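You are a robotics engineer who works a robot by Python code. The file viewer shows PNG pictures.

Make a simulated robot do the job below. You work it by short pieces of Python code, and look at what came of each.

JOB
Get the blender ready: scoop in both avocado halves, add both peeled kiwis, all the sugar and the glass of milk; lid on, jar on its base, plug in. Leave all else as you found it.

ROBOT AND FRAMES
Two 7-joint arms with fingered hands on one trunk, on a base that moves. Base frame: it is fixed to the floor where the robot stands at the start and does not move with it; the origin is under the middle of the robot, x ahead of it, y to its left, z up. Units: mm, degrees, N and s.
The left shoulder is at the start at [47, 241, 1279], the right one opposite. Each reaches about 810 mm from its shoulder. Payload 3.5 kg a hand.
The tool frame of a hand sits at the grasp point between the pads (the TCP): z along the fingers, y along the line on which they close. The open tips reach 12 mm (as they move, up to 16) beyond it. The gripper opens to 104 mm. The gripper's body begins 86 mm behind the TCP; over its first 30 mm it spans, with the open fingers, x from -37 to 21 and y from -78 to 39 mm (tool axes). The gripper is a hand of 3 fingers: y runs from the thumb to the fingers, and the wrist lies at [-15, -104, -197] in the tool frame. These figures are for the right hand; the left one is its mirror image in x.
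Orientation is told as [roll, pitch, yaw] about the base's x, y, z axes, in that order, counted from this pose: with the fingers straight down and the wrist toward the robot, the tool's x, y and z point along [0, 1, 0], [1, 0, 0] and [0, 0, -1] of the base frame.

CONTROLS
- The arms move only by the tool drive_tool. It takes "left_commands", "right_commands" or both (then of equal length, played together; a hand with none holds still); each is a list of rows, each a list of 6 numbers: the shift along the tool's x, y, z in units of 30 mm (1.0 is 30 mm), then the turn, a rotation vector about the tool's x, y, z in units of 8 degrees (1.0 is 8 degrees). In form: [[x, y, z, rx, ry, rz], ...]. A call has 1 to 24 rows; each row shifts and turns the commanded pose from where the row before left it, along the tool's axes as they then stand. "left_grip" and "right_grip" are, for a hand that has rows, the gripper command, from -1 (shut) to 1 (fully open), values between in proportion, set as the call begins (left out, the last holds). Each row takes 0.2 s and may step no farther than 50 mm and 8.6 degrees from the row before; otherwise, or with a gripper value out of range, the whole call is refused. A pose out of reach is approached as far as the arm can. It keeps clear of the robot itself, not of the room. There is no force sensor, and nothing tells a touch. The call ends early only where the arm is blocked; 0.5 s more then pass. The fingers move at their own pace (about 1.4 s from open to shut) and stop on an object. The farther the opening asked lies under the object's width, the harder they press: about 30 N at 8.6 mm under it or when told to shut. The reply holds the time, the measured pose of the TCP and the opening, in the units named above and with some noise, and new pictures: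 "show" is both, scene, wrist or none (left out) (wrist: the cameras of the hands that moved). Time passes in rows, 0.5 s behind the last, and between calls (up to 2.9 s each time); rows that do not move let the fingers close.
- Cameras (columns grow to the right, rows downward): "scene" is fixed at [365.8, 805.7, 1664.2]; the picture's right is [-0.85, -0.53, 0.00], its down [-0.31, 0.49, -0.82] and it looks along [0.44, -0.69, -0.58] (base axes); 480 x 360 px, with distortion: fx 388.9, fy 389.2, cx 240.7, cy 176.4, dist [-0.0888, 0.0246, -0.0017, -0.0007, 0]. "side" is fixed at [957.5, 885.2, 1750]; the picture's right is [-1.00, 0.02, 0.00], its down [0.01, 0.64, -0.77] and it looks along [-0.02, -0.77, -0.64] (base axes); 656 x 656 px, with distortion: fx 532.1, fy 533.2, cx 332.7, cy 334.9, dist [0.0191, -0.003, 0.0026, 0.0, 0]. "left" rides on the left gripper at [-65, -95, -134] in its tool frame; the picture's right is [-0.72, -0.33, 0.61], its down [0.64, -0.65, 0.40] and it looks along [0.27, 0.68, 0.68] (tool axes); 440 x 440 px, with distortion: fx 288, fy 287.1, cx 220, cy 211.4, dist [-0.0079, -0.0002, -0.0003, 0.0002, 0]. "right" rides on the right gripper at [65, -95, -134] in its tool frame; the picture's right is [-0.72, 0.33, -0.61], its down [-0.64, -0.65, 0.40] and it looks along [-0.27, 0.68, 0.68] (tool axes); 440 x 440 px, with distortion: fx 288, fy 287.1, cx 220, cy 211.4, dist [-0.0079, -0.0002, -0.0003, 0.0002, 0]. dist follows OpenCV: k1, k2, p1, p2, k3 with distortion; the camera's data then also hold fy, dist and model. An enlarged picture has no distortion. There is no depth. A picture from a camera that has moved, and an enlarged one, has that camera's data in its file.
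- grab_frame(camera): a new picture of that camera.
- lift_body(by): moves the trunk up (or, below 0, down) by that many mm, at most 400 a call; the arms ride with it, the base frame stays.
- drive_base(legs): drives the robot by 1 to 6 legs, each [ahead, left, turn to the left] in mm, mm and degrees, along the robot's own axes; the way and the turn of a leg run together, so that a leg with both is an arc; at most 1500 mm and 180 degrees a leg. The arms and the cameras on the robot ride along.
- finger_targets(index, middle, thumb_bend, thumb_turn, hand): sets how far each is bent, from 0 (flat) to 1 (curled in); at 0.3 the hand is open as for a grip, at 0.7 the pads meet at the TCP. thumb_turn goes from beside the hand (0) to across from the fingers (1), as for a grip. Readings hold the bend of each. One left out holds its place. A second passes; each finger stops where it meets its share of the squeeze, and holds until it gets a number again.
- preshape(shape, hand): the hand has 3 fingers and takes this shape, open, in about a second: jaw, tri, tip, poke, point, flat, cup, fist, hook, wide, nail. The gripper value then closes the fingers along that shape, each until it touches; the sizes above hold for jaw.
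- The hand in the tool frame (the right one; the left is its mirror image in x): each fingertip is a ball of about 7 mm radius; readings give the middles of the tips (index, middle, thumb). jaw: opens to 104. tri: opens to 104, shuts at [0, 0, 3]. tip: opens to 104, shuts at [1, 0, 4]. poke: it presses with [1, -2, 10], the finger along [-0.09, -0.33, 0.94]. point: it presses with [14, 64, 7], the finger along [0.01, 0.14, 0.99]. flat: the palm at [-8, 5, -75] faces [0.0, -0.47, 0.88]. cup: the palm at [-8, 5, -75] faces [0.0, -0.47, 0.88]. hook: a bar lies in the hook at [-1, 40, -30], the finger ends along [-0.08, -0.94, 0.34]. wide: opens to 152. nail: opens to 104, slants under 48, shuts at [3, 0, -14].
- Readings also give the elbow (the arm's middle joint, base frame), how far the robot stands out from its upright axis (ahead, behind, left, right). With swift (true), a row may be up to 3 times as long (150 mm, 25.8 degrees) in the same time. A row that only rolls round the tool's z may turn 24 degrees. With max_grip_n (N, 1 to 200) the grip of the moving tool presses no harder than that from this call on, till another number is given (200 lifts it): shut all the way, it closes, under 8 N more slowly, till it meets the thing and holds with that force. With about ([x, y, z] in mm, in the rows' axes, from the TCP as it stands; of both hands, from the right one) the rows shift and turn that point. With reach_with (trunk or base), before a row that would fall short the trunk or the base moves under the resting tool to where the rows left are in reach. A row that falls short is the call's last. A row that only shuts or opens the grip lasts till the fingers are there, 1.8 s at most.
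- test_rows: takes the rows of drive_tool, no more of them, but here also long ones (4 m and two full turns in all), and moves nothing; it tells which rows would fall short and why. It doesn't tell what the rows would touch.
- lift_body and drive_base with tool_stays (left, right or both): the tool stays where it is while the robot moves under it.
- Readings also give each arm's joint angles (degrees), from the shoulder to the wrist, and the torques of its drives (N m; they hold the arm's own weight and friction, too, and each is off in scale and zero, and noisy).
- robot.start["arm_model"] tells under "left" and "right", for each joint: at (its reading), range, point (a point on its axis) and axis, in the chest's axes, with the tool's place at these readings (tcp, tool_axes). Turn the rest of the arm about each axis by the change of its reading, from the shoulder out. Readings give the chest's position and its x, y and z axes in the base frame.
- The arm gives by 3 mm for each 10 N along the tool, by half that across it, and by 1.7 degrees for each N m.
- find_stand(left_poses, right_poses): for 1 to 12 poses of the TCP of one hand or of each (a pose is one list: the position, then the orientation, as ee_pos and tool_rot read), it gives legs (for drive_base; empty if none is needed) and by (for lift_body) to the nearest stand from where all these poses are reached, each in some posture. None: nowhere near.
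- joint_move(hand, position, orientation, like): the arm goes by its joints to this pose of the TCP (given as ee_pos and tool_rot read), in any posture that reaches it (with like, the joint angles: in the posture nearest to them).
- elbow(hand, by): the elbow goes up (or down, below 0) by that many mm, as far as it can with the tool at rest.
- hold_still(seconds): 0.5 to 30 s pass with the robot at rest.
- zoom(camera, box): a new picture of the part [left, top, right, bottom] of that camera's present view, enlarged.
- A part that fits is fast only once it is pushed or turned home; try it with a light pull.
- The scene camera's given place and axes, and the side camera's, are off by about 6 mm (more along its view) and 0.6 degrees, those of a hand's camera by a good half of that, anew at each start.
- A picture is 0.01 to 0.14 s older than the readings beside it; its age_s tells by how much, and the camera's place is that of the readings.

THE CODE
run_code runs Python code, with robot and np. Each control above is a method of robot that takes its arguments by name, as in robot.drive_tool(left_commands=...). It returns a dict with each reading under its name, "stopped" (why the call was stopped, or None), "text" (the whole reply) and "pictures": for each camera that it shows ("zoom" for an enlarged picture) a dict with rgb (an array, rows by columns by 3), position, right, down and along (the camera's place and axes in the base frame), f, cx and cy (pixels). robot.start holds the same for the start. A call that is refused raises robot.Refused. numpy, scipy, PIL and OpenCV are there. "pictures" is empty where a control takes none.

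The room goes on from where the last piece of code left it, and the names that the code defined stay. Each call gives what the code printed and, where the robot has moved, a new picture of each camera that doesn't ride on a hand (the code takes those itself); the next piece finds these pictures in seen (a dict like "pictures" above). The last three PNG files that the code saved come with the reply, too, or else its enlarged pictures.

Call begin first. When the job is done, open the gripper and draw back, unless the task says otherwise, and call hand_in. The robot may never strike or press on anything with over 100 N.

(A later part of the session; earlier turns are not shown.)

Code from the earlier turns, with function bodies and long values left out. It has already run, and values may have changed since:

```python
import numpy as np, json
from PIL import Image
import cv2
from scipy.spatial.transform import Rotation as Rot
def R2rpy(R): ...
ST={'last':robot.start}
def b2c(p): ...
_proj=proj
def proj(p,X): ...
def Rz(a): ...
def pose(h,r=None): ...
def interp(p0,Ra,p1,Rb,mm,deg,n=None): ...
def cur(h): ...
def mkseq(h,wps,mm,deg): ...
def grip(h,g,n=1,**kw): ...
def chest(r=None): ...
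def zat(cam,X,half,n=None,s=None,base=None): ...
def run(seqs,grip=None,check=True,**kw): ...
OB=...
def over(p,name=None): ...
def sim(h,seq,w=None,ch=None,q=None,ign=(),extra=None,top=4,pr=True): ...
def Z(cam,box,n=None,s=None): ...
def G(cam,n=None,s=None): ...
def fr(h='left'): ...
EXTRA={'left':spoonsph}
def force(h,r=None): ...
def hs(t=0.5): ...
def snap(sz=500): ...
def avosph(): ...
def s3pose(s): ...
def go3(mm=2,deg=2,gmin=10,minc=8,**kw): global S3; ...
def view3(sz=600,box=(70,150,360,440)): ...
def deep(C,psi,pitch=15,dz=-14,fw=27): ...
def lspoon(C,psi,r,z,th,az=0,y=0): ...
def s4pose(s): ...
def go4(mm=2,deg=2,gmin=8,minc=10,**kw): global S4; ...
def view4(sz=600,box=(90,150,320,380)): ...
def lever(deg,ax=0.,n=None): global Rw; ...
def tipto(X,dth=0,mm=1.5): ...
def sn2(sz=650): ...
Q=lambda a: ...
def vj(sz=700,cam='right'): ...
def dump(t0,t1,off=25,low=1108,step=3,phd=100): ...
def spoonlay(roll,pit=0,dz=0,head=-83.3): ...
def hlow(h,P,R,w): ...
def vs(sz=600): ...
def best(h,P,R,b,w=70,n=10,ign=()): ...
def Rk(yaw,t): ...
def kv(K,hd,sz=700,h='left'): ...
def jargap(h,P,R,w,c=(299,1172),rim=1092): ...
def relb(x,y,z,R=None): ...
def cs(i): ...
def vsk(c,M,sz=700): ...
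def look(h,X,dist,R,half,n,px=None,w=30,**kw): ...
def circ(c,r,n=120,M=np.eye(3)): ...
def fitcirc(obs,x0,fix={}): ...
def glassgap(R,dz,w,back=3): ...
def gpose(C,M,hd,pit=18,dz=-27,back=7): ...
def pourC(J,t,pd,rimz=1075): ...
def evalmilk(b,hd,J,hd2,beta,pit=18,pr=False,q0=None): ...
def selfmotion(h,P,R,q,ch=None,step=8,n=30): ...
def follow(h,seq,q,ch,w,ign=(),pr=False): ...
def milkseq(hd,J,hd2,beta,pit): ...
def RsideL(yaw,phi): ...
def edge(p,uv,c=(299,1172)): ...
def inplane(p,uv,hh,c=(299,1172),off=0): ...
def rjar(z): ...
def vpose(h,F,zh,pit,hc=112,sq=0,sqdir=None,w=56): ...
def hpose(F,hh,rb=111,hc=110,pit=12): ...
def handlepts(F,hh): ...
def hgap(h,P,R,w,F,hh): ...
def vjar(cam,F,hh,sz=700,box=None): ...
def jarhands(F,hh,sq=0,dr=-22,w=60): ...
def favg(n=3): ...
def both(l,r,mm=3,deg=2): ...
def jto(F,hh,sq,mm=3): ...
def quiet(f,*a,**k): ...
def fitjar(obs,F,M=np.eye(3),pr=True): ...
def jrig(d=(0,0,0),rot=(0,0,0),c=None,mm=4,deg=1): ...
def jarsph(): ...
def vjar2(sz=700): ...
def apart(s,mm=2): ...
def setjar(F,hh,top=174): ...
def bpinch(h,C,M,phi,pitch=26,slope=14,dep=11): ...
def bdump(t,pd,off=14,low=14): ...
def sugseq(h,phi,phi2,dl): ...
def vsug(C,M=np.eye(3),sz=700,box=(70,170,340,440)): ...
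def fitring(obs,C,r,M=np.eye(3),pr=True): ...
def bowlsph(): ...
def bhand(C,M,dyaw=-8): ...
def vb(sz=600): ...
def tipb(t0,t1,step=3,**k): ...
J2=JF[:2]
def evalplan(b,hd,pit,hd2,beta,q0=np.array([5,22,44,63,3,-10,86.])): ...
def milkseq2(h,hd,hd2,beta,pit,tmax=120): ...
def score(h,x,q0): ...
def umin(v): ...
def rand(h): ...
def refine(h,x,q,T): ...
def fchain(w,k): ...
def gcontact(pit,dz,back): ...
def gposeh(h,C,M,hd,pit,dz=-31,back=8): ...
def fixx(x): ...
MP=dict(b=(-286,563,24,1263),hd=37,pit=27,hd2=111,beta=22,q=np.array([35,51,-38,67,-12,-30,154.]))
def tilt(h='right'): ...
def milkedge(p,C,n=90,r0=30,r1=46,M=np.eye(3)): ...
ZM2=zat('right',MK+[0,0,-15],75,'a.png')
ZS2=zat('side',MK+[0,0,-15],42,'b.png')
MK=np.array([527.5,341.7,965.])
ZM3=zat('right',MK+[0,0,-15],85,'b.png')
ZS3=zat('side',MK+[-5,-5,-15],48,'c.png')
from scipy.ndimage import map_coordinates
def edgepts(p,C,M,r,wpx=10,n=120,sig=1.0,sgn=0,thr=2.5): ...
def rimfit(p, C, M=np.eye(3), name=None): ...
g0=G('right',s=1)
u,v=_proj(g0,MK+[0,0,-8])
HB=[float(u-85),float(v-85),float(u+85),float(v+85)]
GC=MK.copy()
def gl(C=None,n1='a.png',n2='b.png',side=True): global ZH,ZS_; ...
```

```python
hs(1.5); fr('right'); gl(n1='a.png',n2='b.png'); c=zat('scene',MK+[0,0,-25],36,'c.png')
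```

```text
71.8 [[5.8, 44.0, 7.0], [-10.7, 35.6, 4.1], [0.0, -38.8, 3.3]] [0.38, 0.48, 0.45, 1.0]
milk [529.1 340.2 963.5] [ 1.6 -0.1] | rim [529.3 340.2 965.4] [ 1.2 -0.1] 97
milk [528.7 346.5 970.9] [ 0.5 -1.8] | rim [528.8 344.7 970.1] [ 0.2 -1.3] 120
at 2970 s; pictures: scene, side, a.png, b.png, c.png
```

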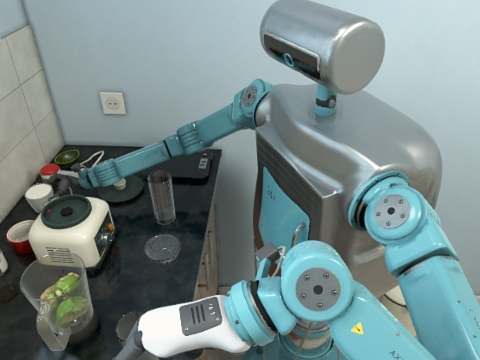

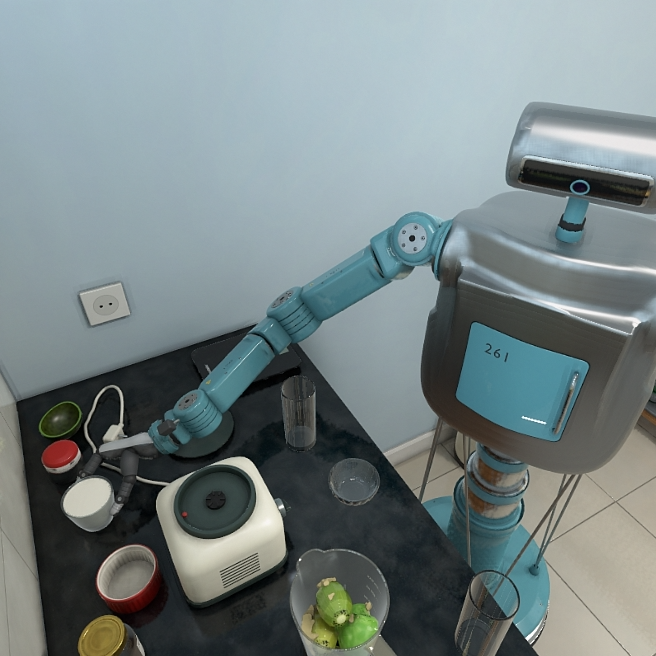

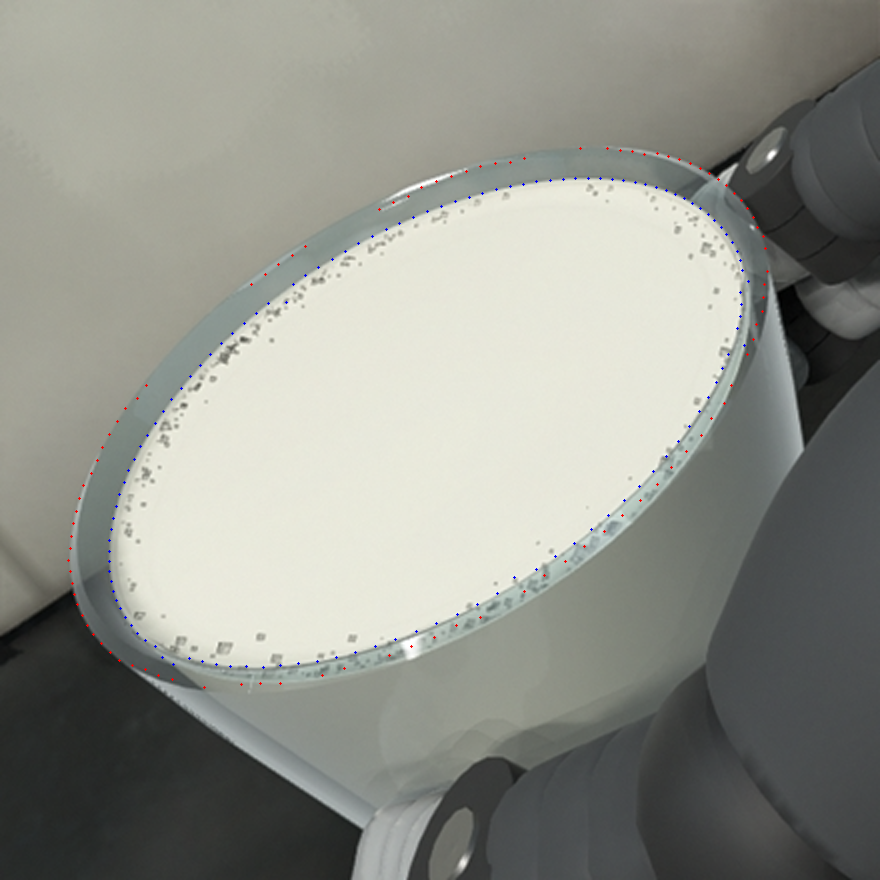

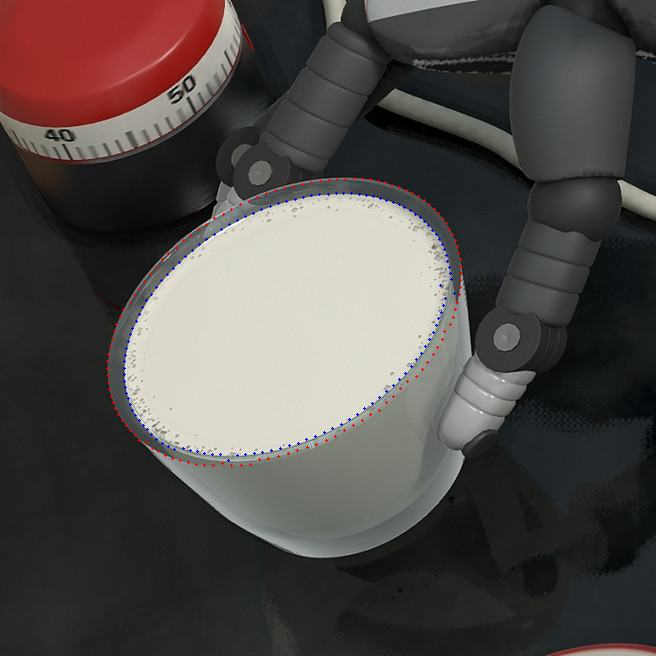

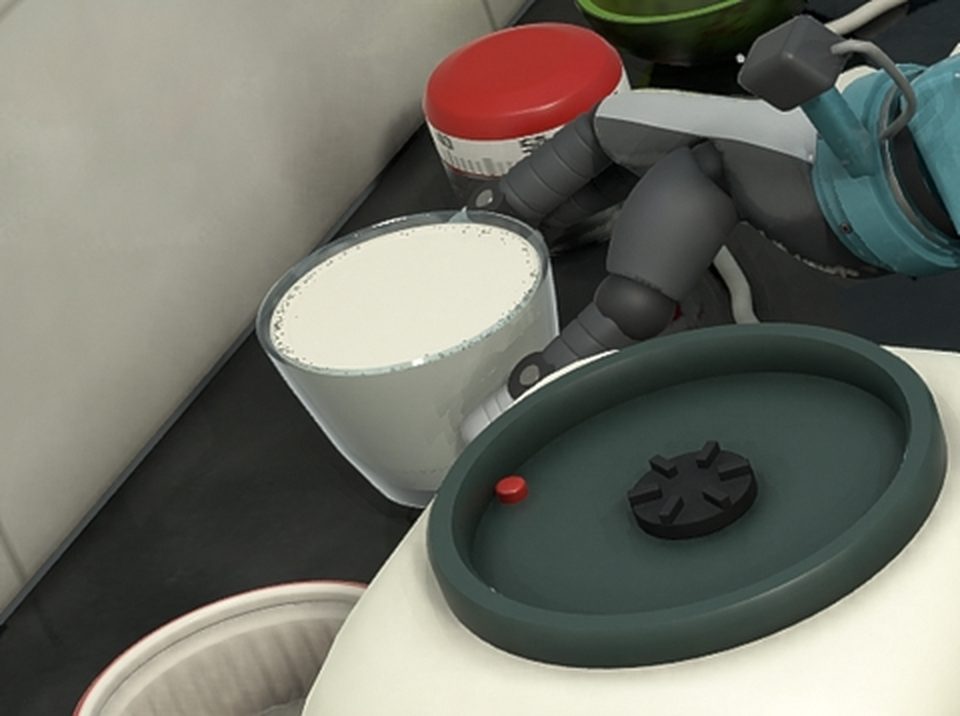

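```python
grip('right',-1,1,max_grip_n=14); hs(1.5); fr('right'); GC=np.array([529.3,340.3,965.]); gl(); HREF=ZH; SREF=ZS_
pg,Rg0=pose('right'); GT=Rg0.T@(GC-pg); GR=Rg0.T.copy(); F0=force('right'); print(GT,F0)
def gnow(): p,R=pose('right'); return p+R@GT,R@GR
for k in range(3):
    P,R=cur('right'); run({'right':interp(P,R,P+[0,0,1.2],R,1,1,n=4)},check=False); hs(.8); print('lift',k,tilt(),pose('right')[0]-pg,force('right')-F0); fr('right'); gl(gnow()[0])
```

```text
70.6 [[5.2, 42.6, 7.1], [-10.7, 35.6, 4.1], [-0.4, -39.4, 2.4]] [0.39, 0.49, 0.46, 1.0]
milk [529.  340.5 963.4] [ 1.5 -0.2] | rim [529.1 340.6 965.4] [ 1.1 -0.2] 100
milk [528.3 347.3 971.2] [ 0.4 -1.8] | rim [528.5 345.5 970.6] [ 0.2 -1.4] 120
[29.8 -0.2 -4.3] [ 2.3 -3.6 14. ]
lift 0 (array([ 0.2, -0.2, -0.2]), array([ 0.2,  0.6, -0.8])) [1.6 1.8 1.5] [ 1.1 -0.6  2.1]
71.3 [[5.2, 42.6, 7.1], [-11.9, 34.3, 3.8], [-0.6, -39.6, 3.5]] [0.39, 0.49, 0.45, 1.0]
milk [530.4 343.8 965.5] [1.6 0.4] | rim [530.7 343.6 966.7] [2.3 0.9] 86
milk [530.  353.1 976.5] [ 0.8 -0.6] | rim [530.3 346.6 970.8] [ 1.2 -0.5] 113
lift 1 (array([ 0.1, -0.2, -0.2]), array([1.4, 1. , 0.2])) [2.8 2.3 3.7] [ 0.4 -0.4  2.5]
71.3 [[5.2, 42.6, 7.1], [-11.9, 34.3, 3.8], [-0.6, -39.6, 3.5]] [0.39, 0.49, 0.45, 1.0]
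milk [531.1 342.9 967.3] [1.6 0.5] | rim [530.6 342.8 969.1] [2.5 0.9] 82
milk [529.8 352.6 977.8] [ 0.9 -0.5] | rim [530.  346.9 973. ] [ 1.3 -0.4] 115
lift 2 (array([ 0.1, -0.2, -0.2]), array([ 1. ,  0.8, -0.4])) [2.4 2.  4.3] [ 1.2 -0.4  2.2]
71.3 [[5.3, 41.9, 7.2], [-11.9, 34.3, 3.8], [-0.6, -39.6, 3.5]] [0.39, 0.49, 0.45, 1.0]
milk [531.  343.4 967.7] [1.7 0.5] | rim [530.5 343.2 969.4] [2.6 1. ] 87
milk [530.1 352.8 979.1] [ 0.9 -0.5] | rim [530.4 346.6 973.7] [ 1.3 -0.3] 114
at 2978 s; pictures: scene, side, a.png, b.png
```

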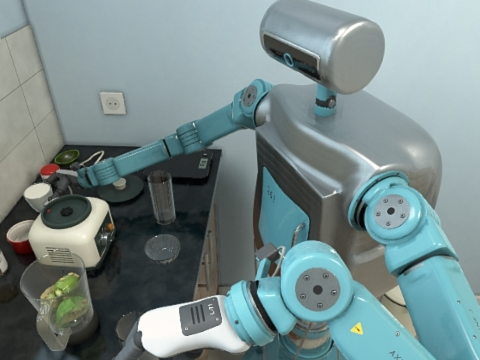

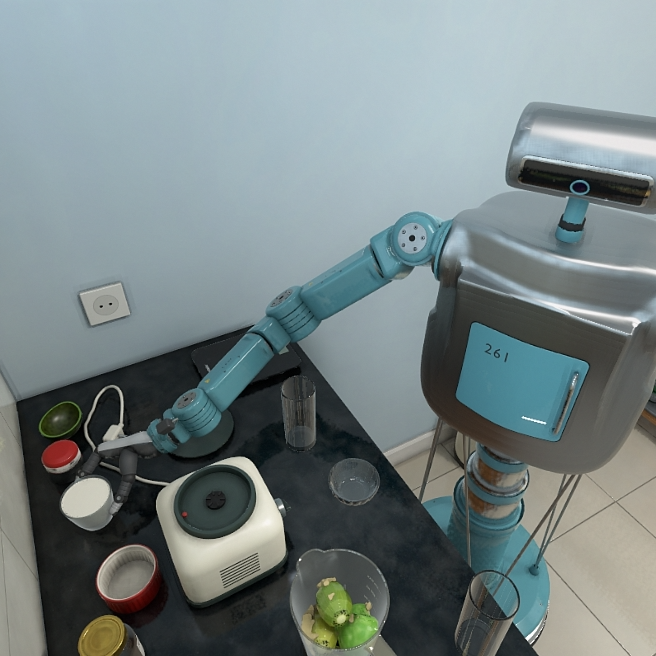

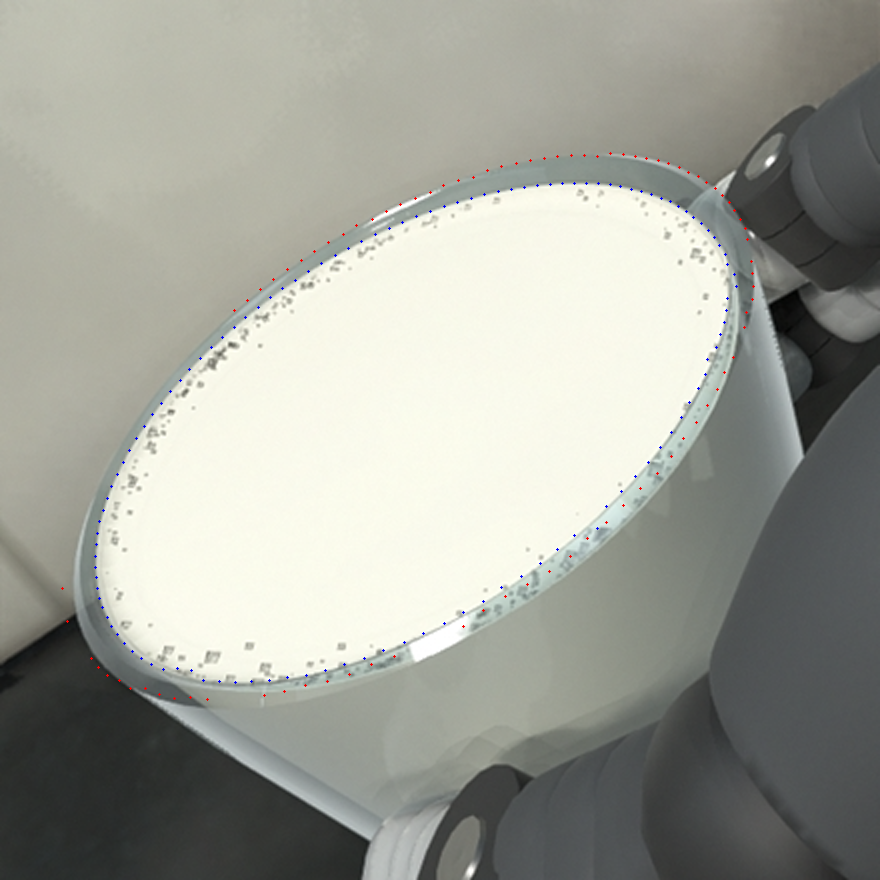

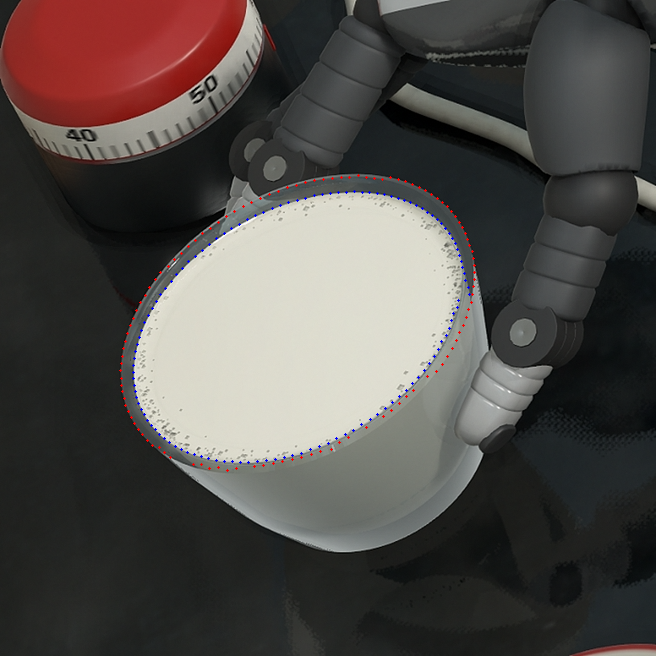

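```python
def glvl(du,dv,n=8):
    # take out a lean (du,dv) by turning about the glass
    C=gnow()[0]; P,R=cur('right'); seq=[]
    for s in (1-np.cos(np.linspace(0,np.pi,n+1)[1:]))/2:
        Q=Rot.from_rotvec(np.radians([dv*s,-du*s,0])).as_matrix(); seq.append((C+Q@(P-C),Q@R))
    run({'right':seq},check=False)
def blend(ref,p,name):
    e=cv2.Canny(cv2.GaussianBlur(over(ref),(0,0),1.2),15,40); im=over(p); im[e>0]=(255,0,0); Image.fromarray(im).save(name)
blend(HREF,ZH,'c.png')
glvl(1.4,1.2); hs(1.2); print(tilt()); fr('right'); gl(gnow()[0])
```

```text
(array([-0.2, -0.3, -0.3]), array([0.2, 2.1, 0.4]))
71.3 [[5.3, 41.9, 7.2], [-11.9, 34.3, 3.8], [-0.6, -39.6, 3.1]] [0.39, 0.49, 0.45, 1.0]
milk [530.8 344.2 968.3] [1.2 0.2] | rim [530.9 344.2 969.9] [1.4 0.5] 94
milk [530.4 352.2 978.4] [ 0.4 -0.9] | rim [531.1 345.  972. ] [ 0.9 -0.4] 109
at 2981 s; pictures: scene, side, c.png, a.png, b.png
```

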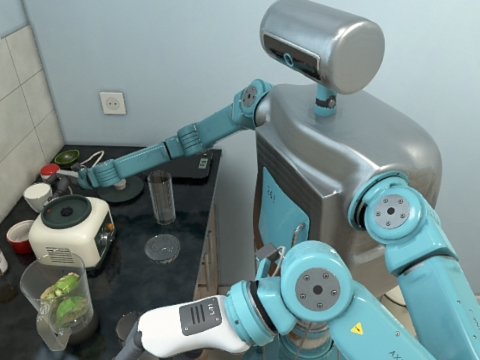

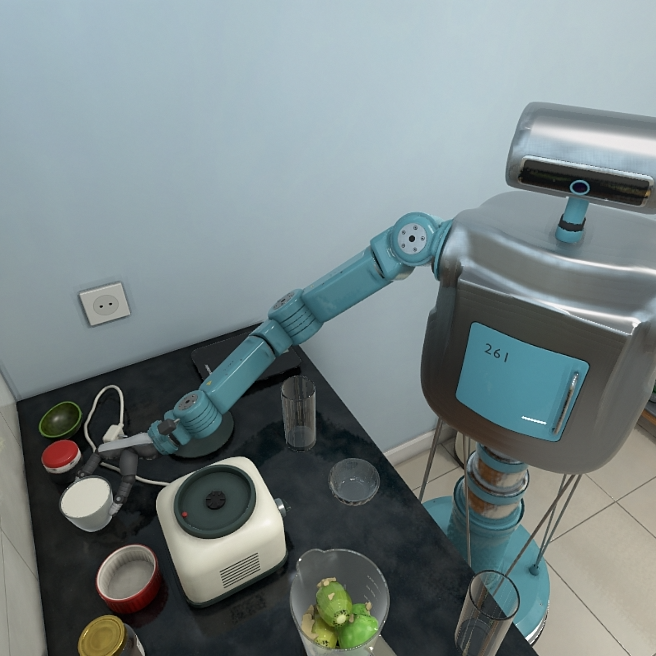

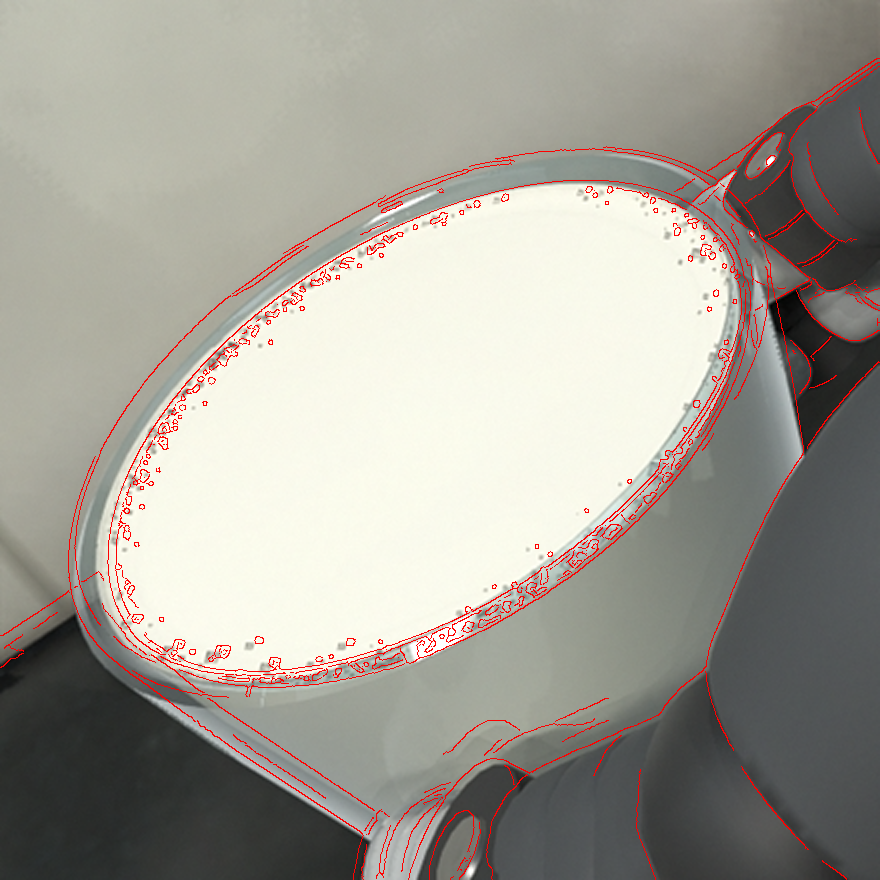

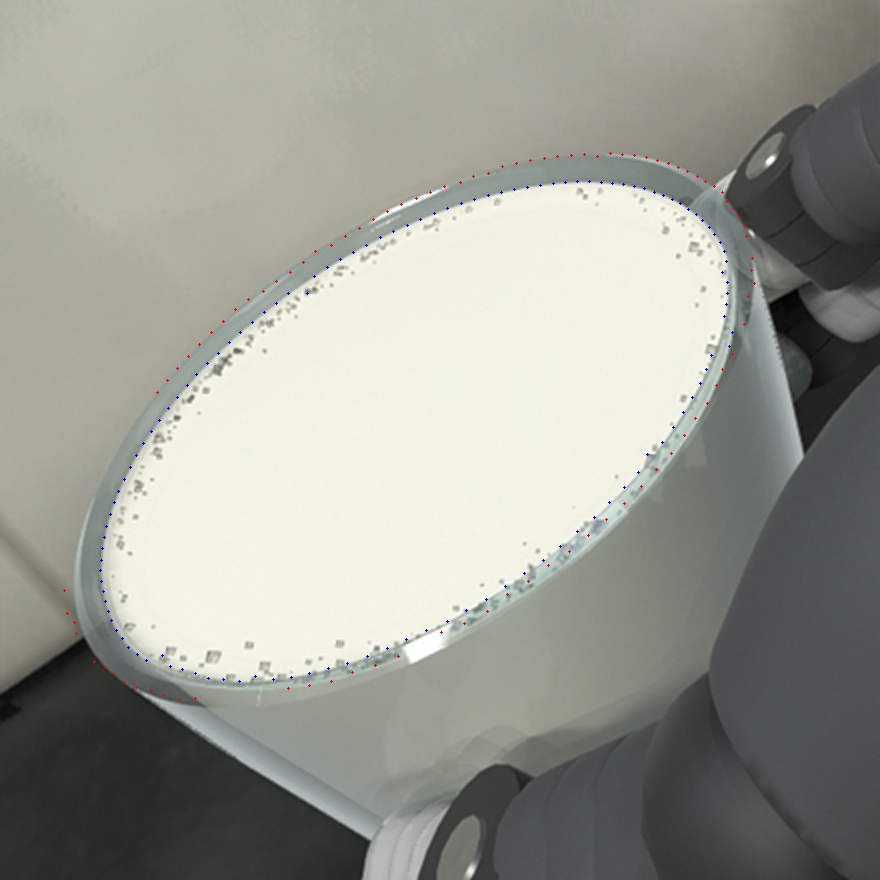

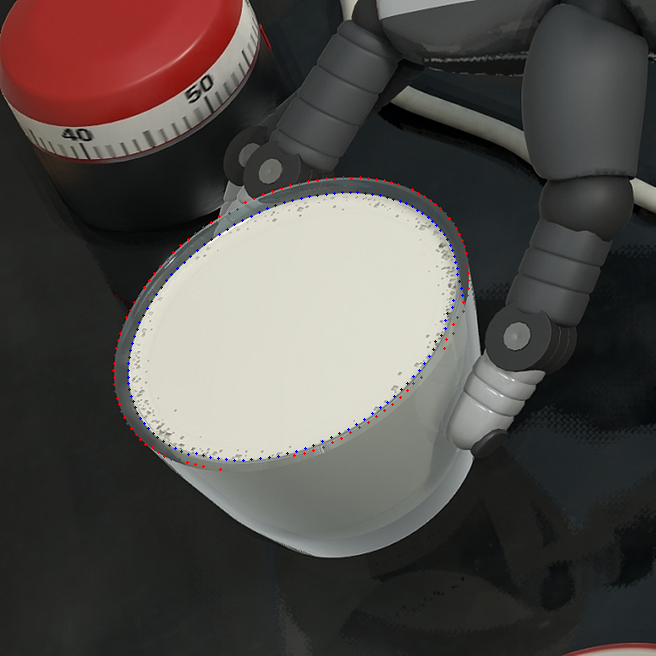

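```python
def gmove(wps,vmax=22,wmax=4.0):
    # smooth sin^2 moves of the hand, one call per piece
    for P1,R1_ in wps:
        P,R=cur('right'); R1_=R if R1_ is None else R1_; L=np.linalg.norm(P1-P); rv=Rot.from_matrix(R.T@R1_).as_rotvec(); A=np.degrees(np.linalg.norm(rv))
        T=max(2*L/vmax,2*A/wmax,1.6); m=int(np.ceil(T/4.8)); n=int(min(24,np.ceil(T/m/.2)))
        for j in range(m):
            t=np.linspace(0,1,n+1)[1:]; s=(j+t-np.sin(2*np.pi*t)/(2*np.pi))/m
            run({'right':[(P+(P1-P)*x,R@Rot.from_rotvec(rv*x).as_matrix()) for x in s]})
glvl(.5,.6); gmove([(cur('right')[0]+[0,0,8],None)]); hs(1); print(tilt()); fr('right'); gl(gnow()[0]); H1=ZH
hs(8); fr('right'); gl(gnow()[0]); blend(H1,ZH,'c.png')
```

```text
(array([ 0.3, -0. , -0.2]), array([-0.4,  1.2, -0.5]))
70.5 [[5.3, 41.9, 7.2], [-11.9, 34.3, 3.8], [-0.4, -38.8, 2.2]] [0.39, 0.48, 0.45, 1.0]
milk [530.4 343.  976. ] [ 1.3 -0.1] | rim [531.4 342.9 976.7] [1.4 0.1] 107
milk [530.5 351.5 986.7] [ 0.4 -1.2] | rim [531.1 344.4 980.2] [ 0.5 -1.1] 114
70.5 [[5.3, 41.9, 7.2], [-11.9, 34.3, 3.8], [-0.4, -38.8, 2.2]] [0.39, 0.48, 0.45, 1.0]
milk [530.4 343.  976. ] [ 1.3 -0. ] | rim [531.3 342.9 976.7] [1.4 0.2] 109
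milk [530.6 351.4 986.6] [ 0.5 -1.1] | rim [531.2 345.1 980.9] [ 1.3 -0.9] 110
at 2994 s; pictures: scene, side, a.png, b.png, c.png
```

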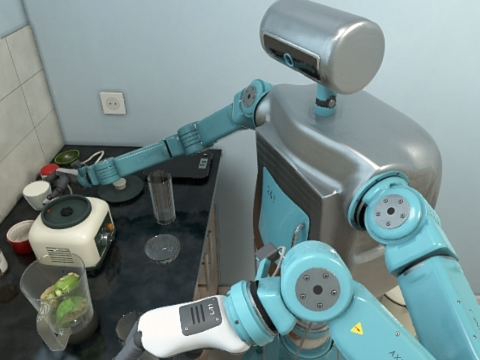

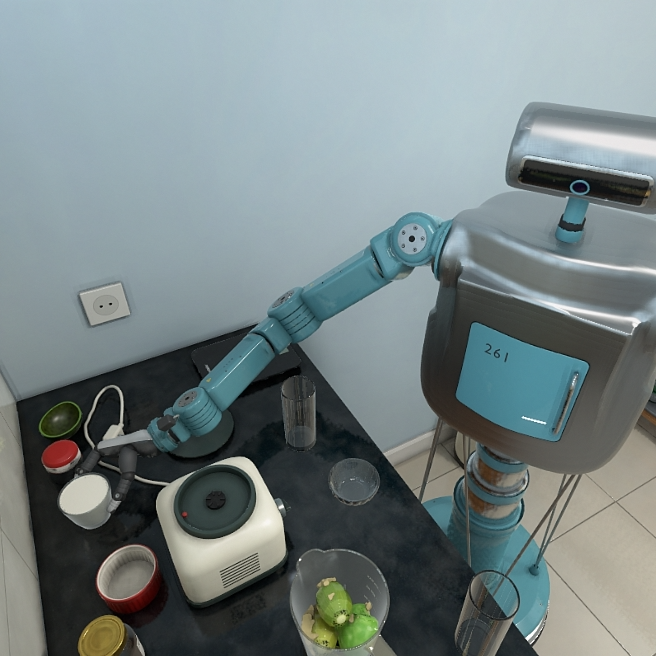

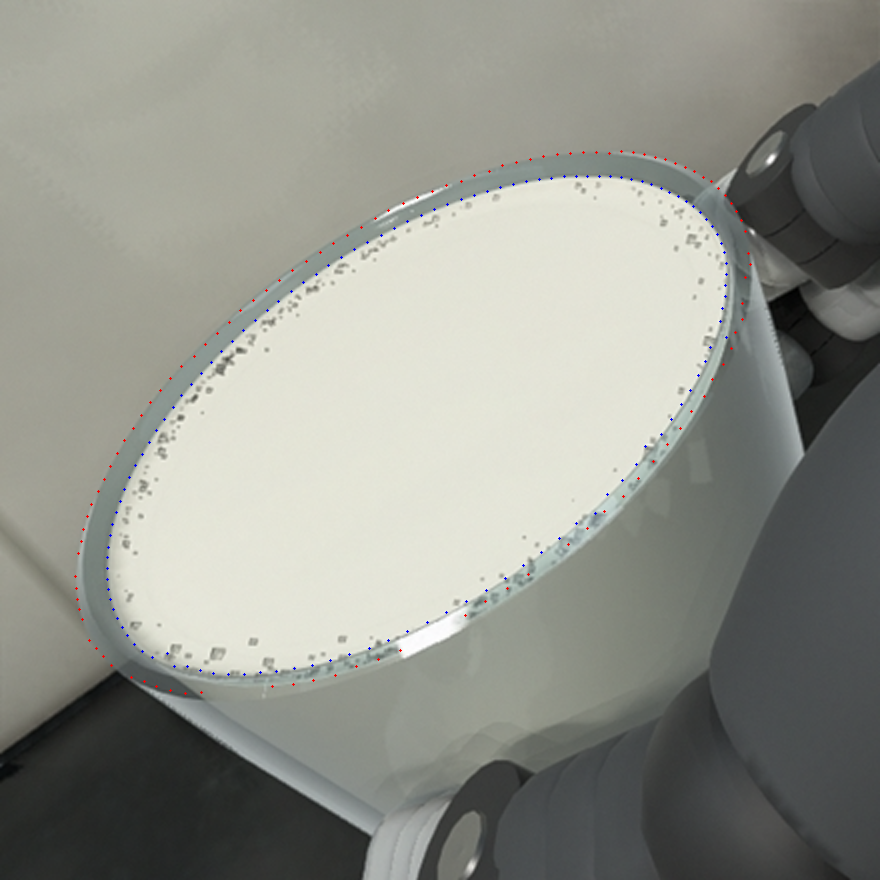

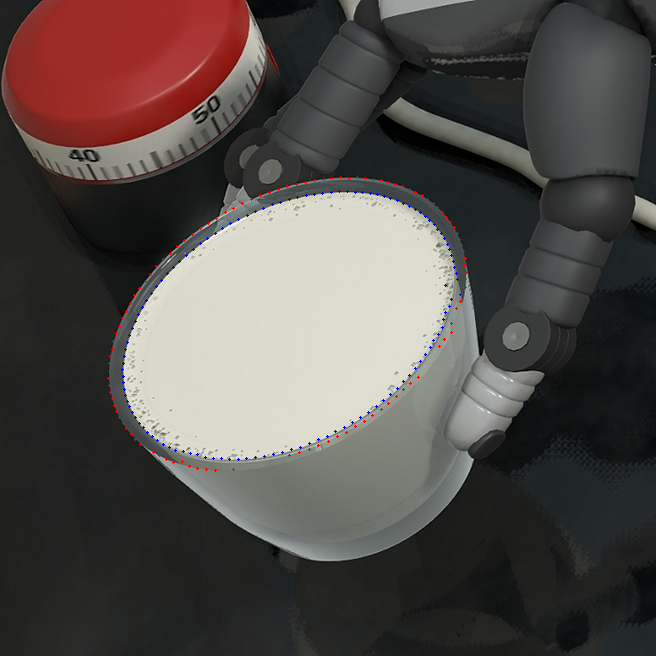

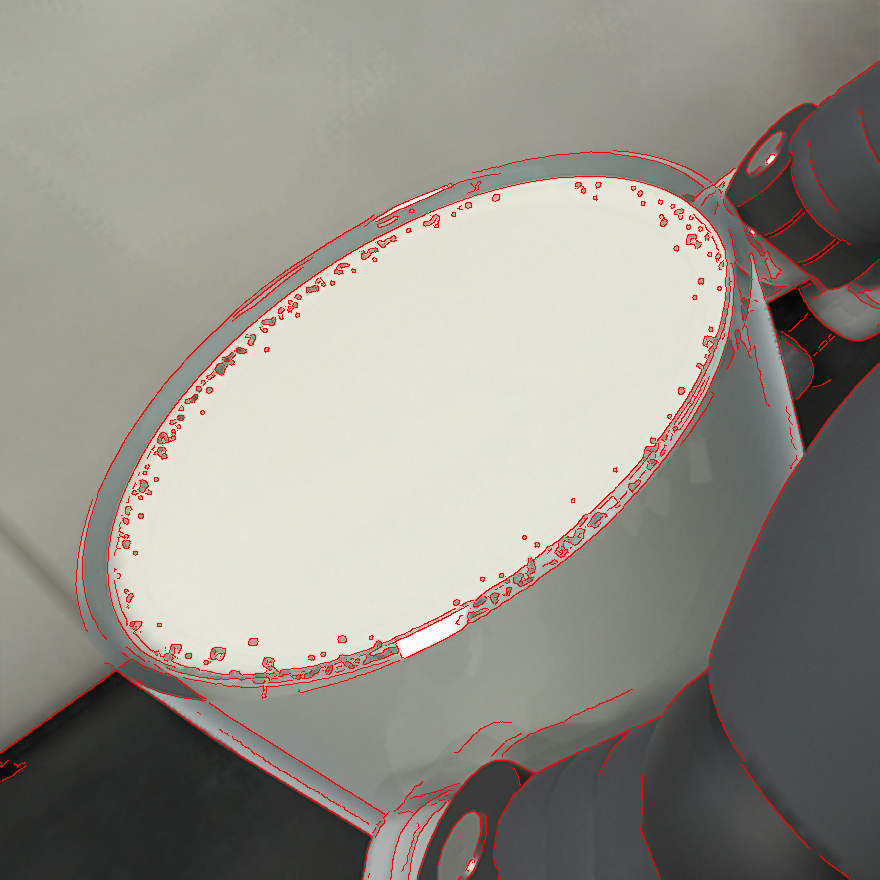

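```python
p,R=pose('right'); Rc=cur('right')[1]; GT=Rc.T@(np.array([532,342.9,975.7])-p); GR=Rc.T.copy(); print(GT)
def ghand(C,M): Rr=M@GR.T; return np.array(C,float)-Rr@GT,Rr
def glasssph(): return np.array([np.r_[GT+GR@[r0*np.cos(a),r0*np.sin(a),z],r] for z,r0,r in ((-4,37,4),(-30,28,9),(-59,21,7)) for a in np.arange(10)*np.pi/5])
EXTRA['right']=glasssph; MKOB=OB.pop('milk')
PD=MP['hd2']+MP['beta']; DY=MP['hd2']-MP['hd']
CP,_=pourC(J2,0,PD); print(CP)
path_=[ghand([531,343,1060],np.eye(3)),ghand([510,343,1155],np.eye(3))]+[ghand(np.array([510,343,1155])*(1-s)+(CP+[0,0,6])*s,Rz(DY*s)) for s in (.25,.5,.75,1)]
sim('right',mkseq('right',path_+[ghand(pourC(J2,t,PD)[0],pourC(J2,t,PD)[1]@Rz(DY)) for t in range(10,121,10)],20,5),w=80,extra=glasssph(),top=6)
gmove(path_[:1]); hs(.6); print(tilt()); fr('right'); gl(gnow()[0]); c=zat('side',[528,342,915],50,'c.png')
```

```text
[29.   0.7 -2.4]
[ 303.8  734.1 1153. ]
right ikerr 0.0 q [  98.5   13.2 -100.5   98.3   16.   -94.7   47.8] elb [ 147.5  446.5 1273. ] [('jar', (11, 49, 53)), ('spout', (13, 49, 53)), ('timer', (26, 0, 13)), ('counter', (26, 0, 61)), ('base', (44, 0, 38)), ('seat', (50, 18, 64))]
(array([ 0.2,  0. , -0.2]), array([-0.4,  0.7,  0.7]))
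70.5 [[5.3, 41.9, 7.2], [-11.9, 34.3, 3.8], [-0.4, -38.8, 2.2]] [0.39, 0.48, 0.45, 1.0]
milk [ 529.9  343.9 1059.6] [2.  0.1] | rim [ 529.9  343.8 1061.3] [2.1 0.3] 100
milk [ 529.5  347.7 1063.6] [ 0.5 -1.3] | rim [ 529.4  346.5 1064.3] [ 0.6 -1.4] 112
at 3002 s; pictures: scene, side, a.png, b.png, c.png
```

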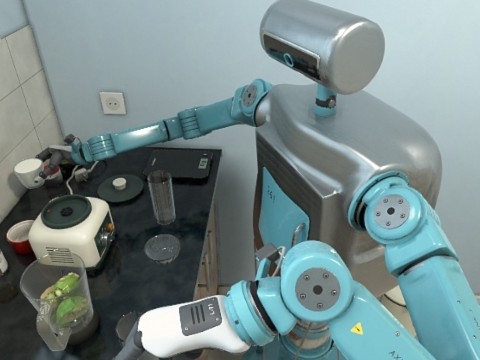

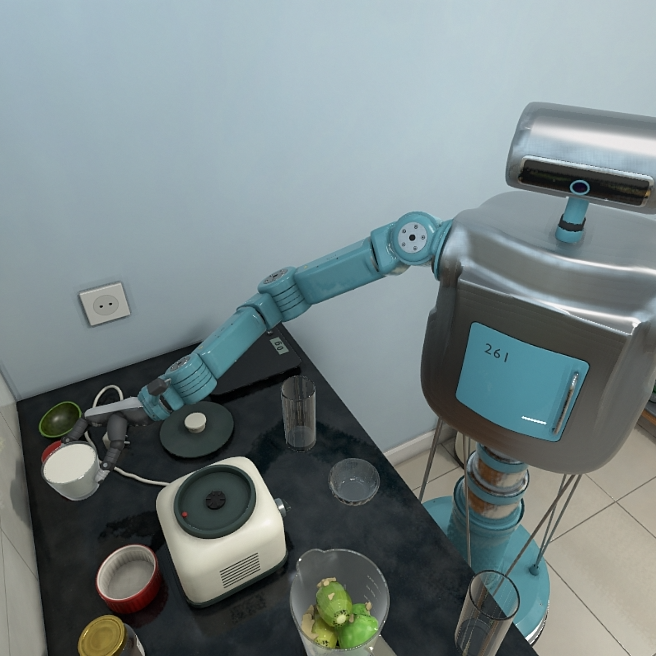

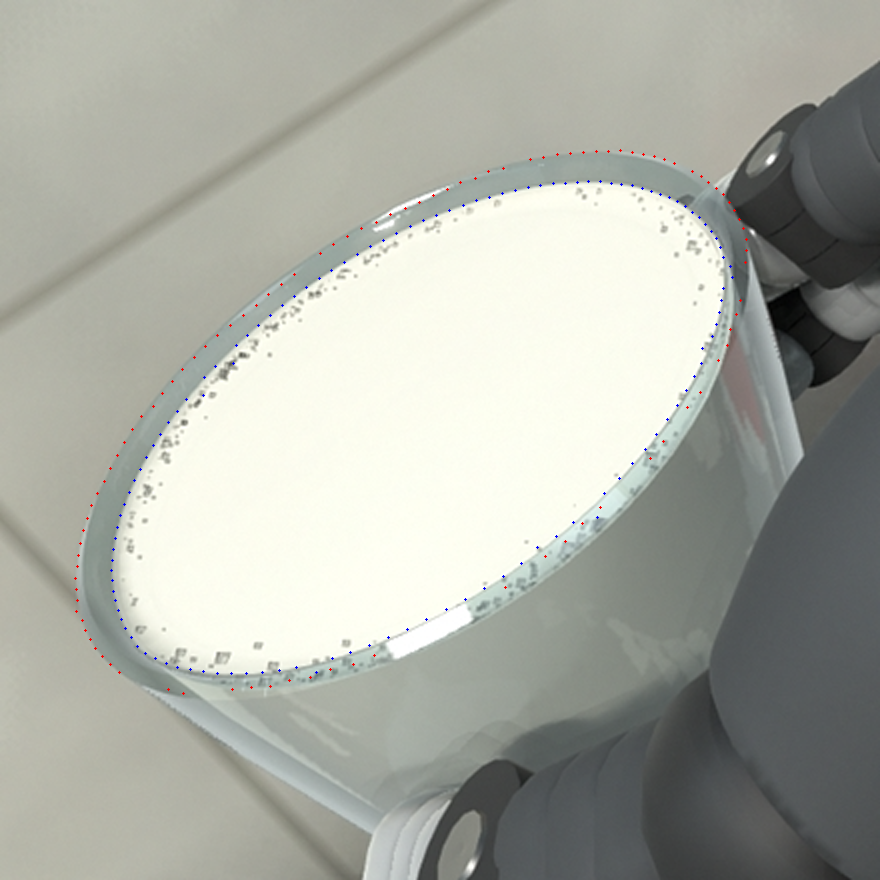

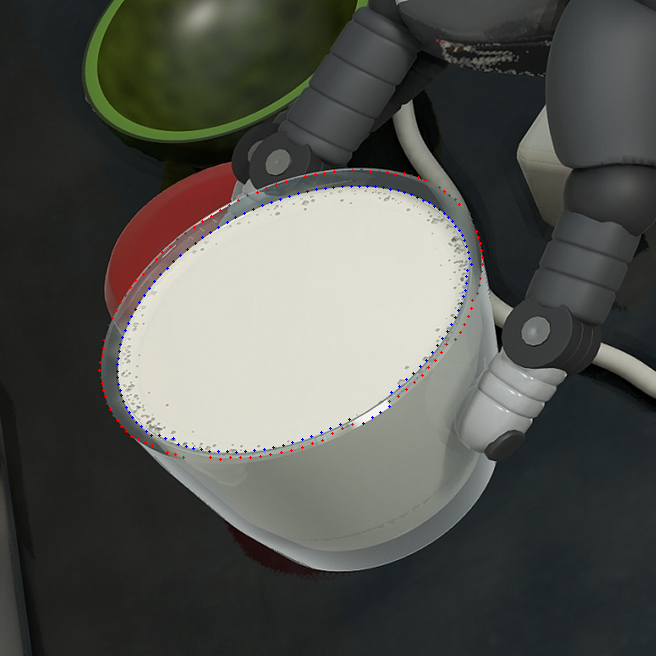

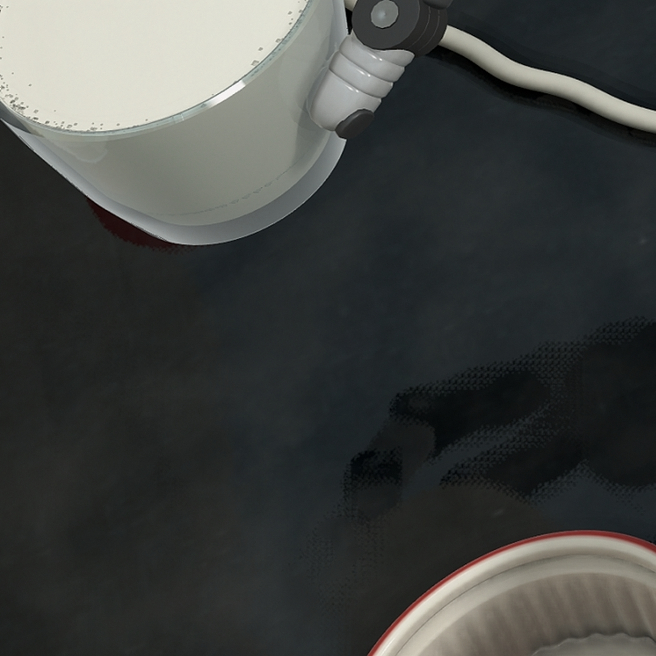

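```python
for k in (1,2,3):
    gmove(path_[k:k+1]); hs(.6); print(k,tilt(),np.round(ST['last']['right_joint angles']),b2c(ST['last']['right_elbow']).round(),chest()[0].round()); gl(gnow()[0])
fr('right')
```

```text
1 (array([ 0.2,  0. , -0.2]), array([-0.3,  0.4, -0.7])) [ 39.  64. -27.  93.  15. -50. 133.] [  57.  161. 1159.] [-259.  575. 1261.]
milk [ 508.1  343.5 1154.7] [1.6 0.1] | rim [ 508.8  343.4 1155.6] [2.  0.3] 92
milk [ 508.6  350.8 1161.2] [ 0.7 -0.8] | rim [ 508.8  344.4 1157.3] [ 1.5 -0.6] 109
2 (array([ 0. , -0.1, -0.5]), array([0.1, 0.1, 0.4])) [ 38.  66. -30. 102.  24. -43. 125.] [  52.  159. 1159.] [-259.  575. 1261.]
milk [ 459.3  441.9 1152.9] [ 0.4 -1. ] | rim [ 458.7  441.9 1155. ] [0.9 0.3] 91
milk [ 458.7  445.9 1159.2] [ 0.7 -1.2] | rim [ 458.5  445.9 1161.2] [ 1.2 -1.4] 106
3 (array([ 0.4, -0.2, -0.2]), array([ 1.3,  0.6, -0.1])) [ 45.  63. -38. 105.  37. -35. 111.] [  66.  176. 1157.] [-259.  575. 1261.]
milk [ 408.4  540.7 1155.4] [ 0.  -0.6] | rim [ 408.2  540.3 1157.3] [0.4 1.3] 60
milk [ 408.3  546.4 1162. ] [ 0.2 -0. ] | rim [ 407.9  543.1 1159.8] [0.2 2. ] 105
70.5 [[5.3, 41.9, 7.2], [-11.5, 36.8, 3.5], [-0.4, -38.8, 2.2]] [0.39, 0.48, 0.46, 1.0]
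at 3036 s; pictures: scene, side, a.png, b.png
```

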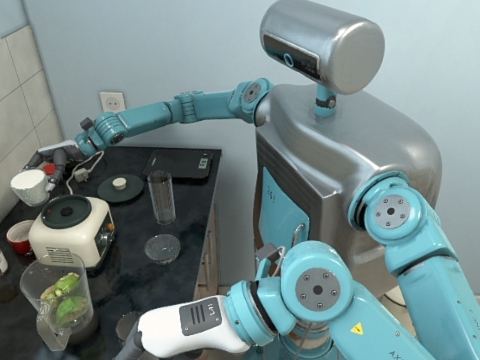

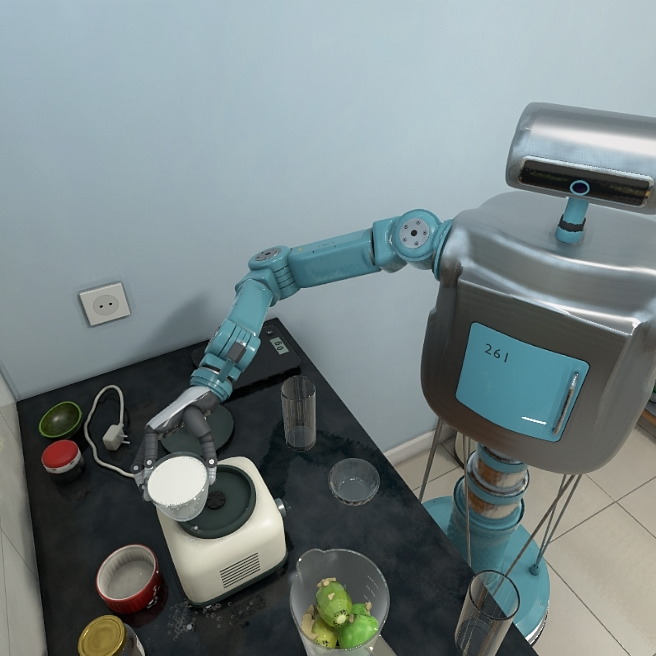

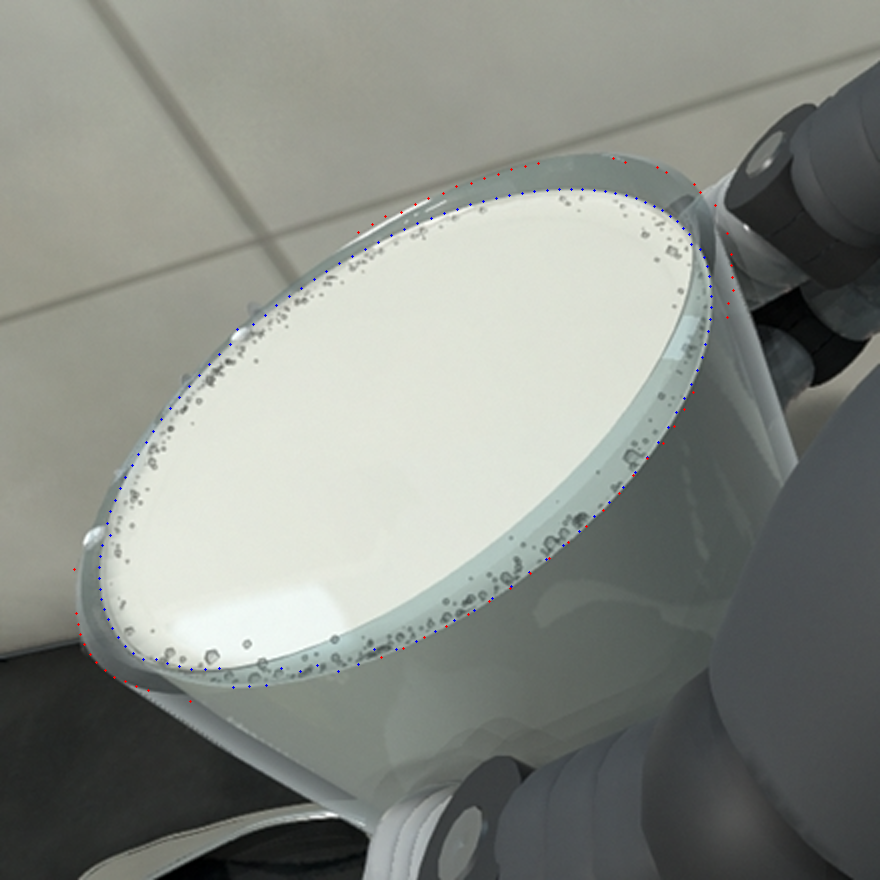

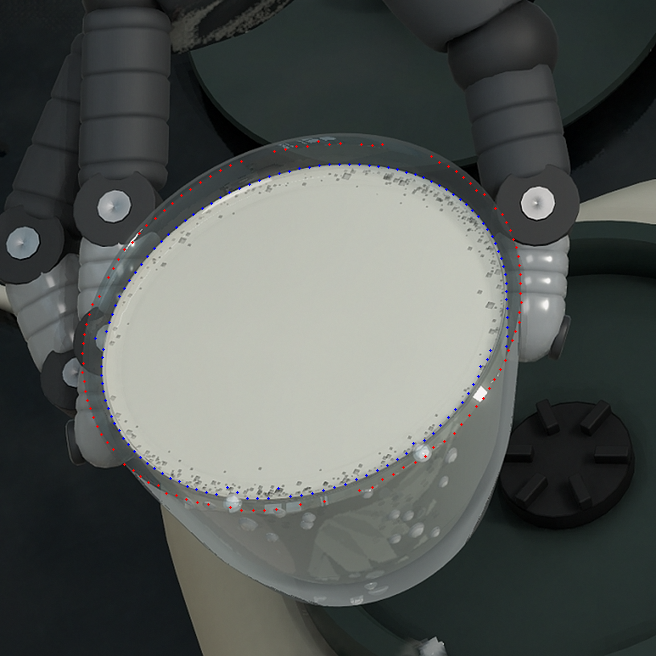

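```python
c,Q=fitring([(ZS_,[(330,133),(200,178),(130,238),(85,320),(78,370),(95,440),(160,497),(240,512),(330,503),(420,465),(490,390),(522,290),(505,210),(440,155)])],gnow()[0],41)
c2,Q2=fitring([(ZH,[(600,153),(500,172),(400,212),(300,276),(200,368),(120,470),(78,580),(100,660),(690,183),(716,240)])],gnow()[0],41)
print(gnow()[0],R2rpy(pose('right')[1]))
blend(H1,ZH,'a.png'); b=Z('side',[130,490,290,650],'b.png'); c_=zat('scene',[420,570,950],60,'c.png')
```

```text
c [ 409.3  553.2 1173.1] lean(u,v) [2.2, 2.1] rms 0.37
c [ 409.5  541.4 1157.1] lean(u,v) [1.0, 4.0] rms 0.1
[ 408.1  539.  1157. ] [ 66.    0.2 -16.2]
at 3036 s; pictures: a.png, b.png, c.png
```

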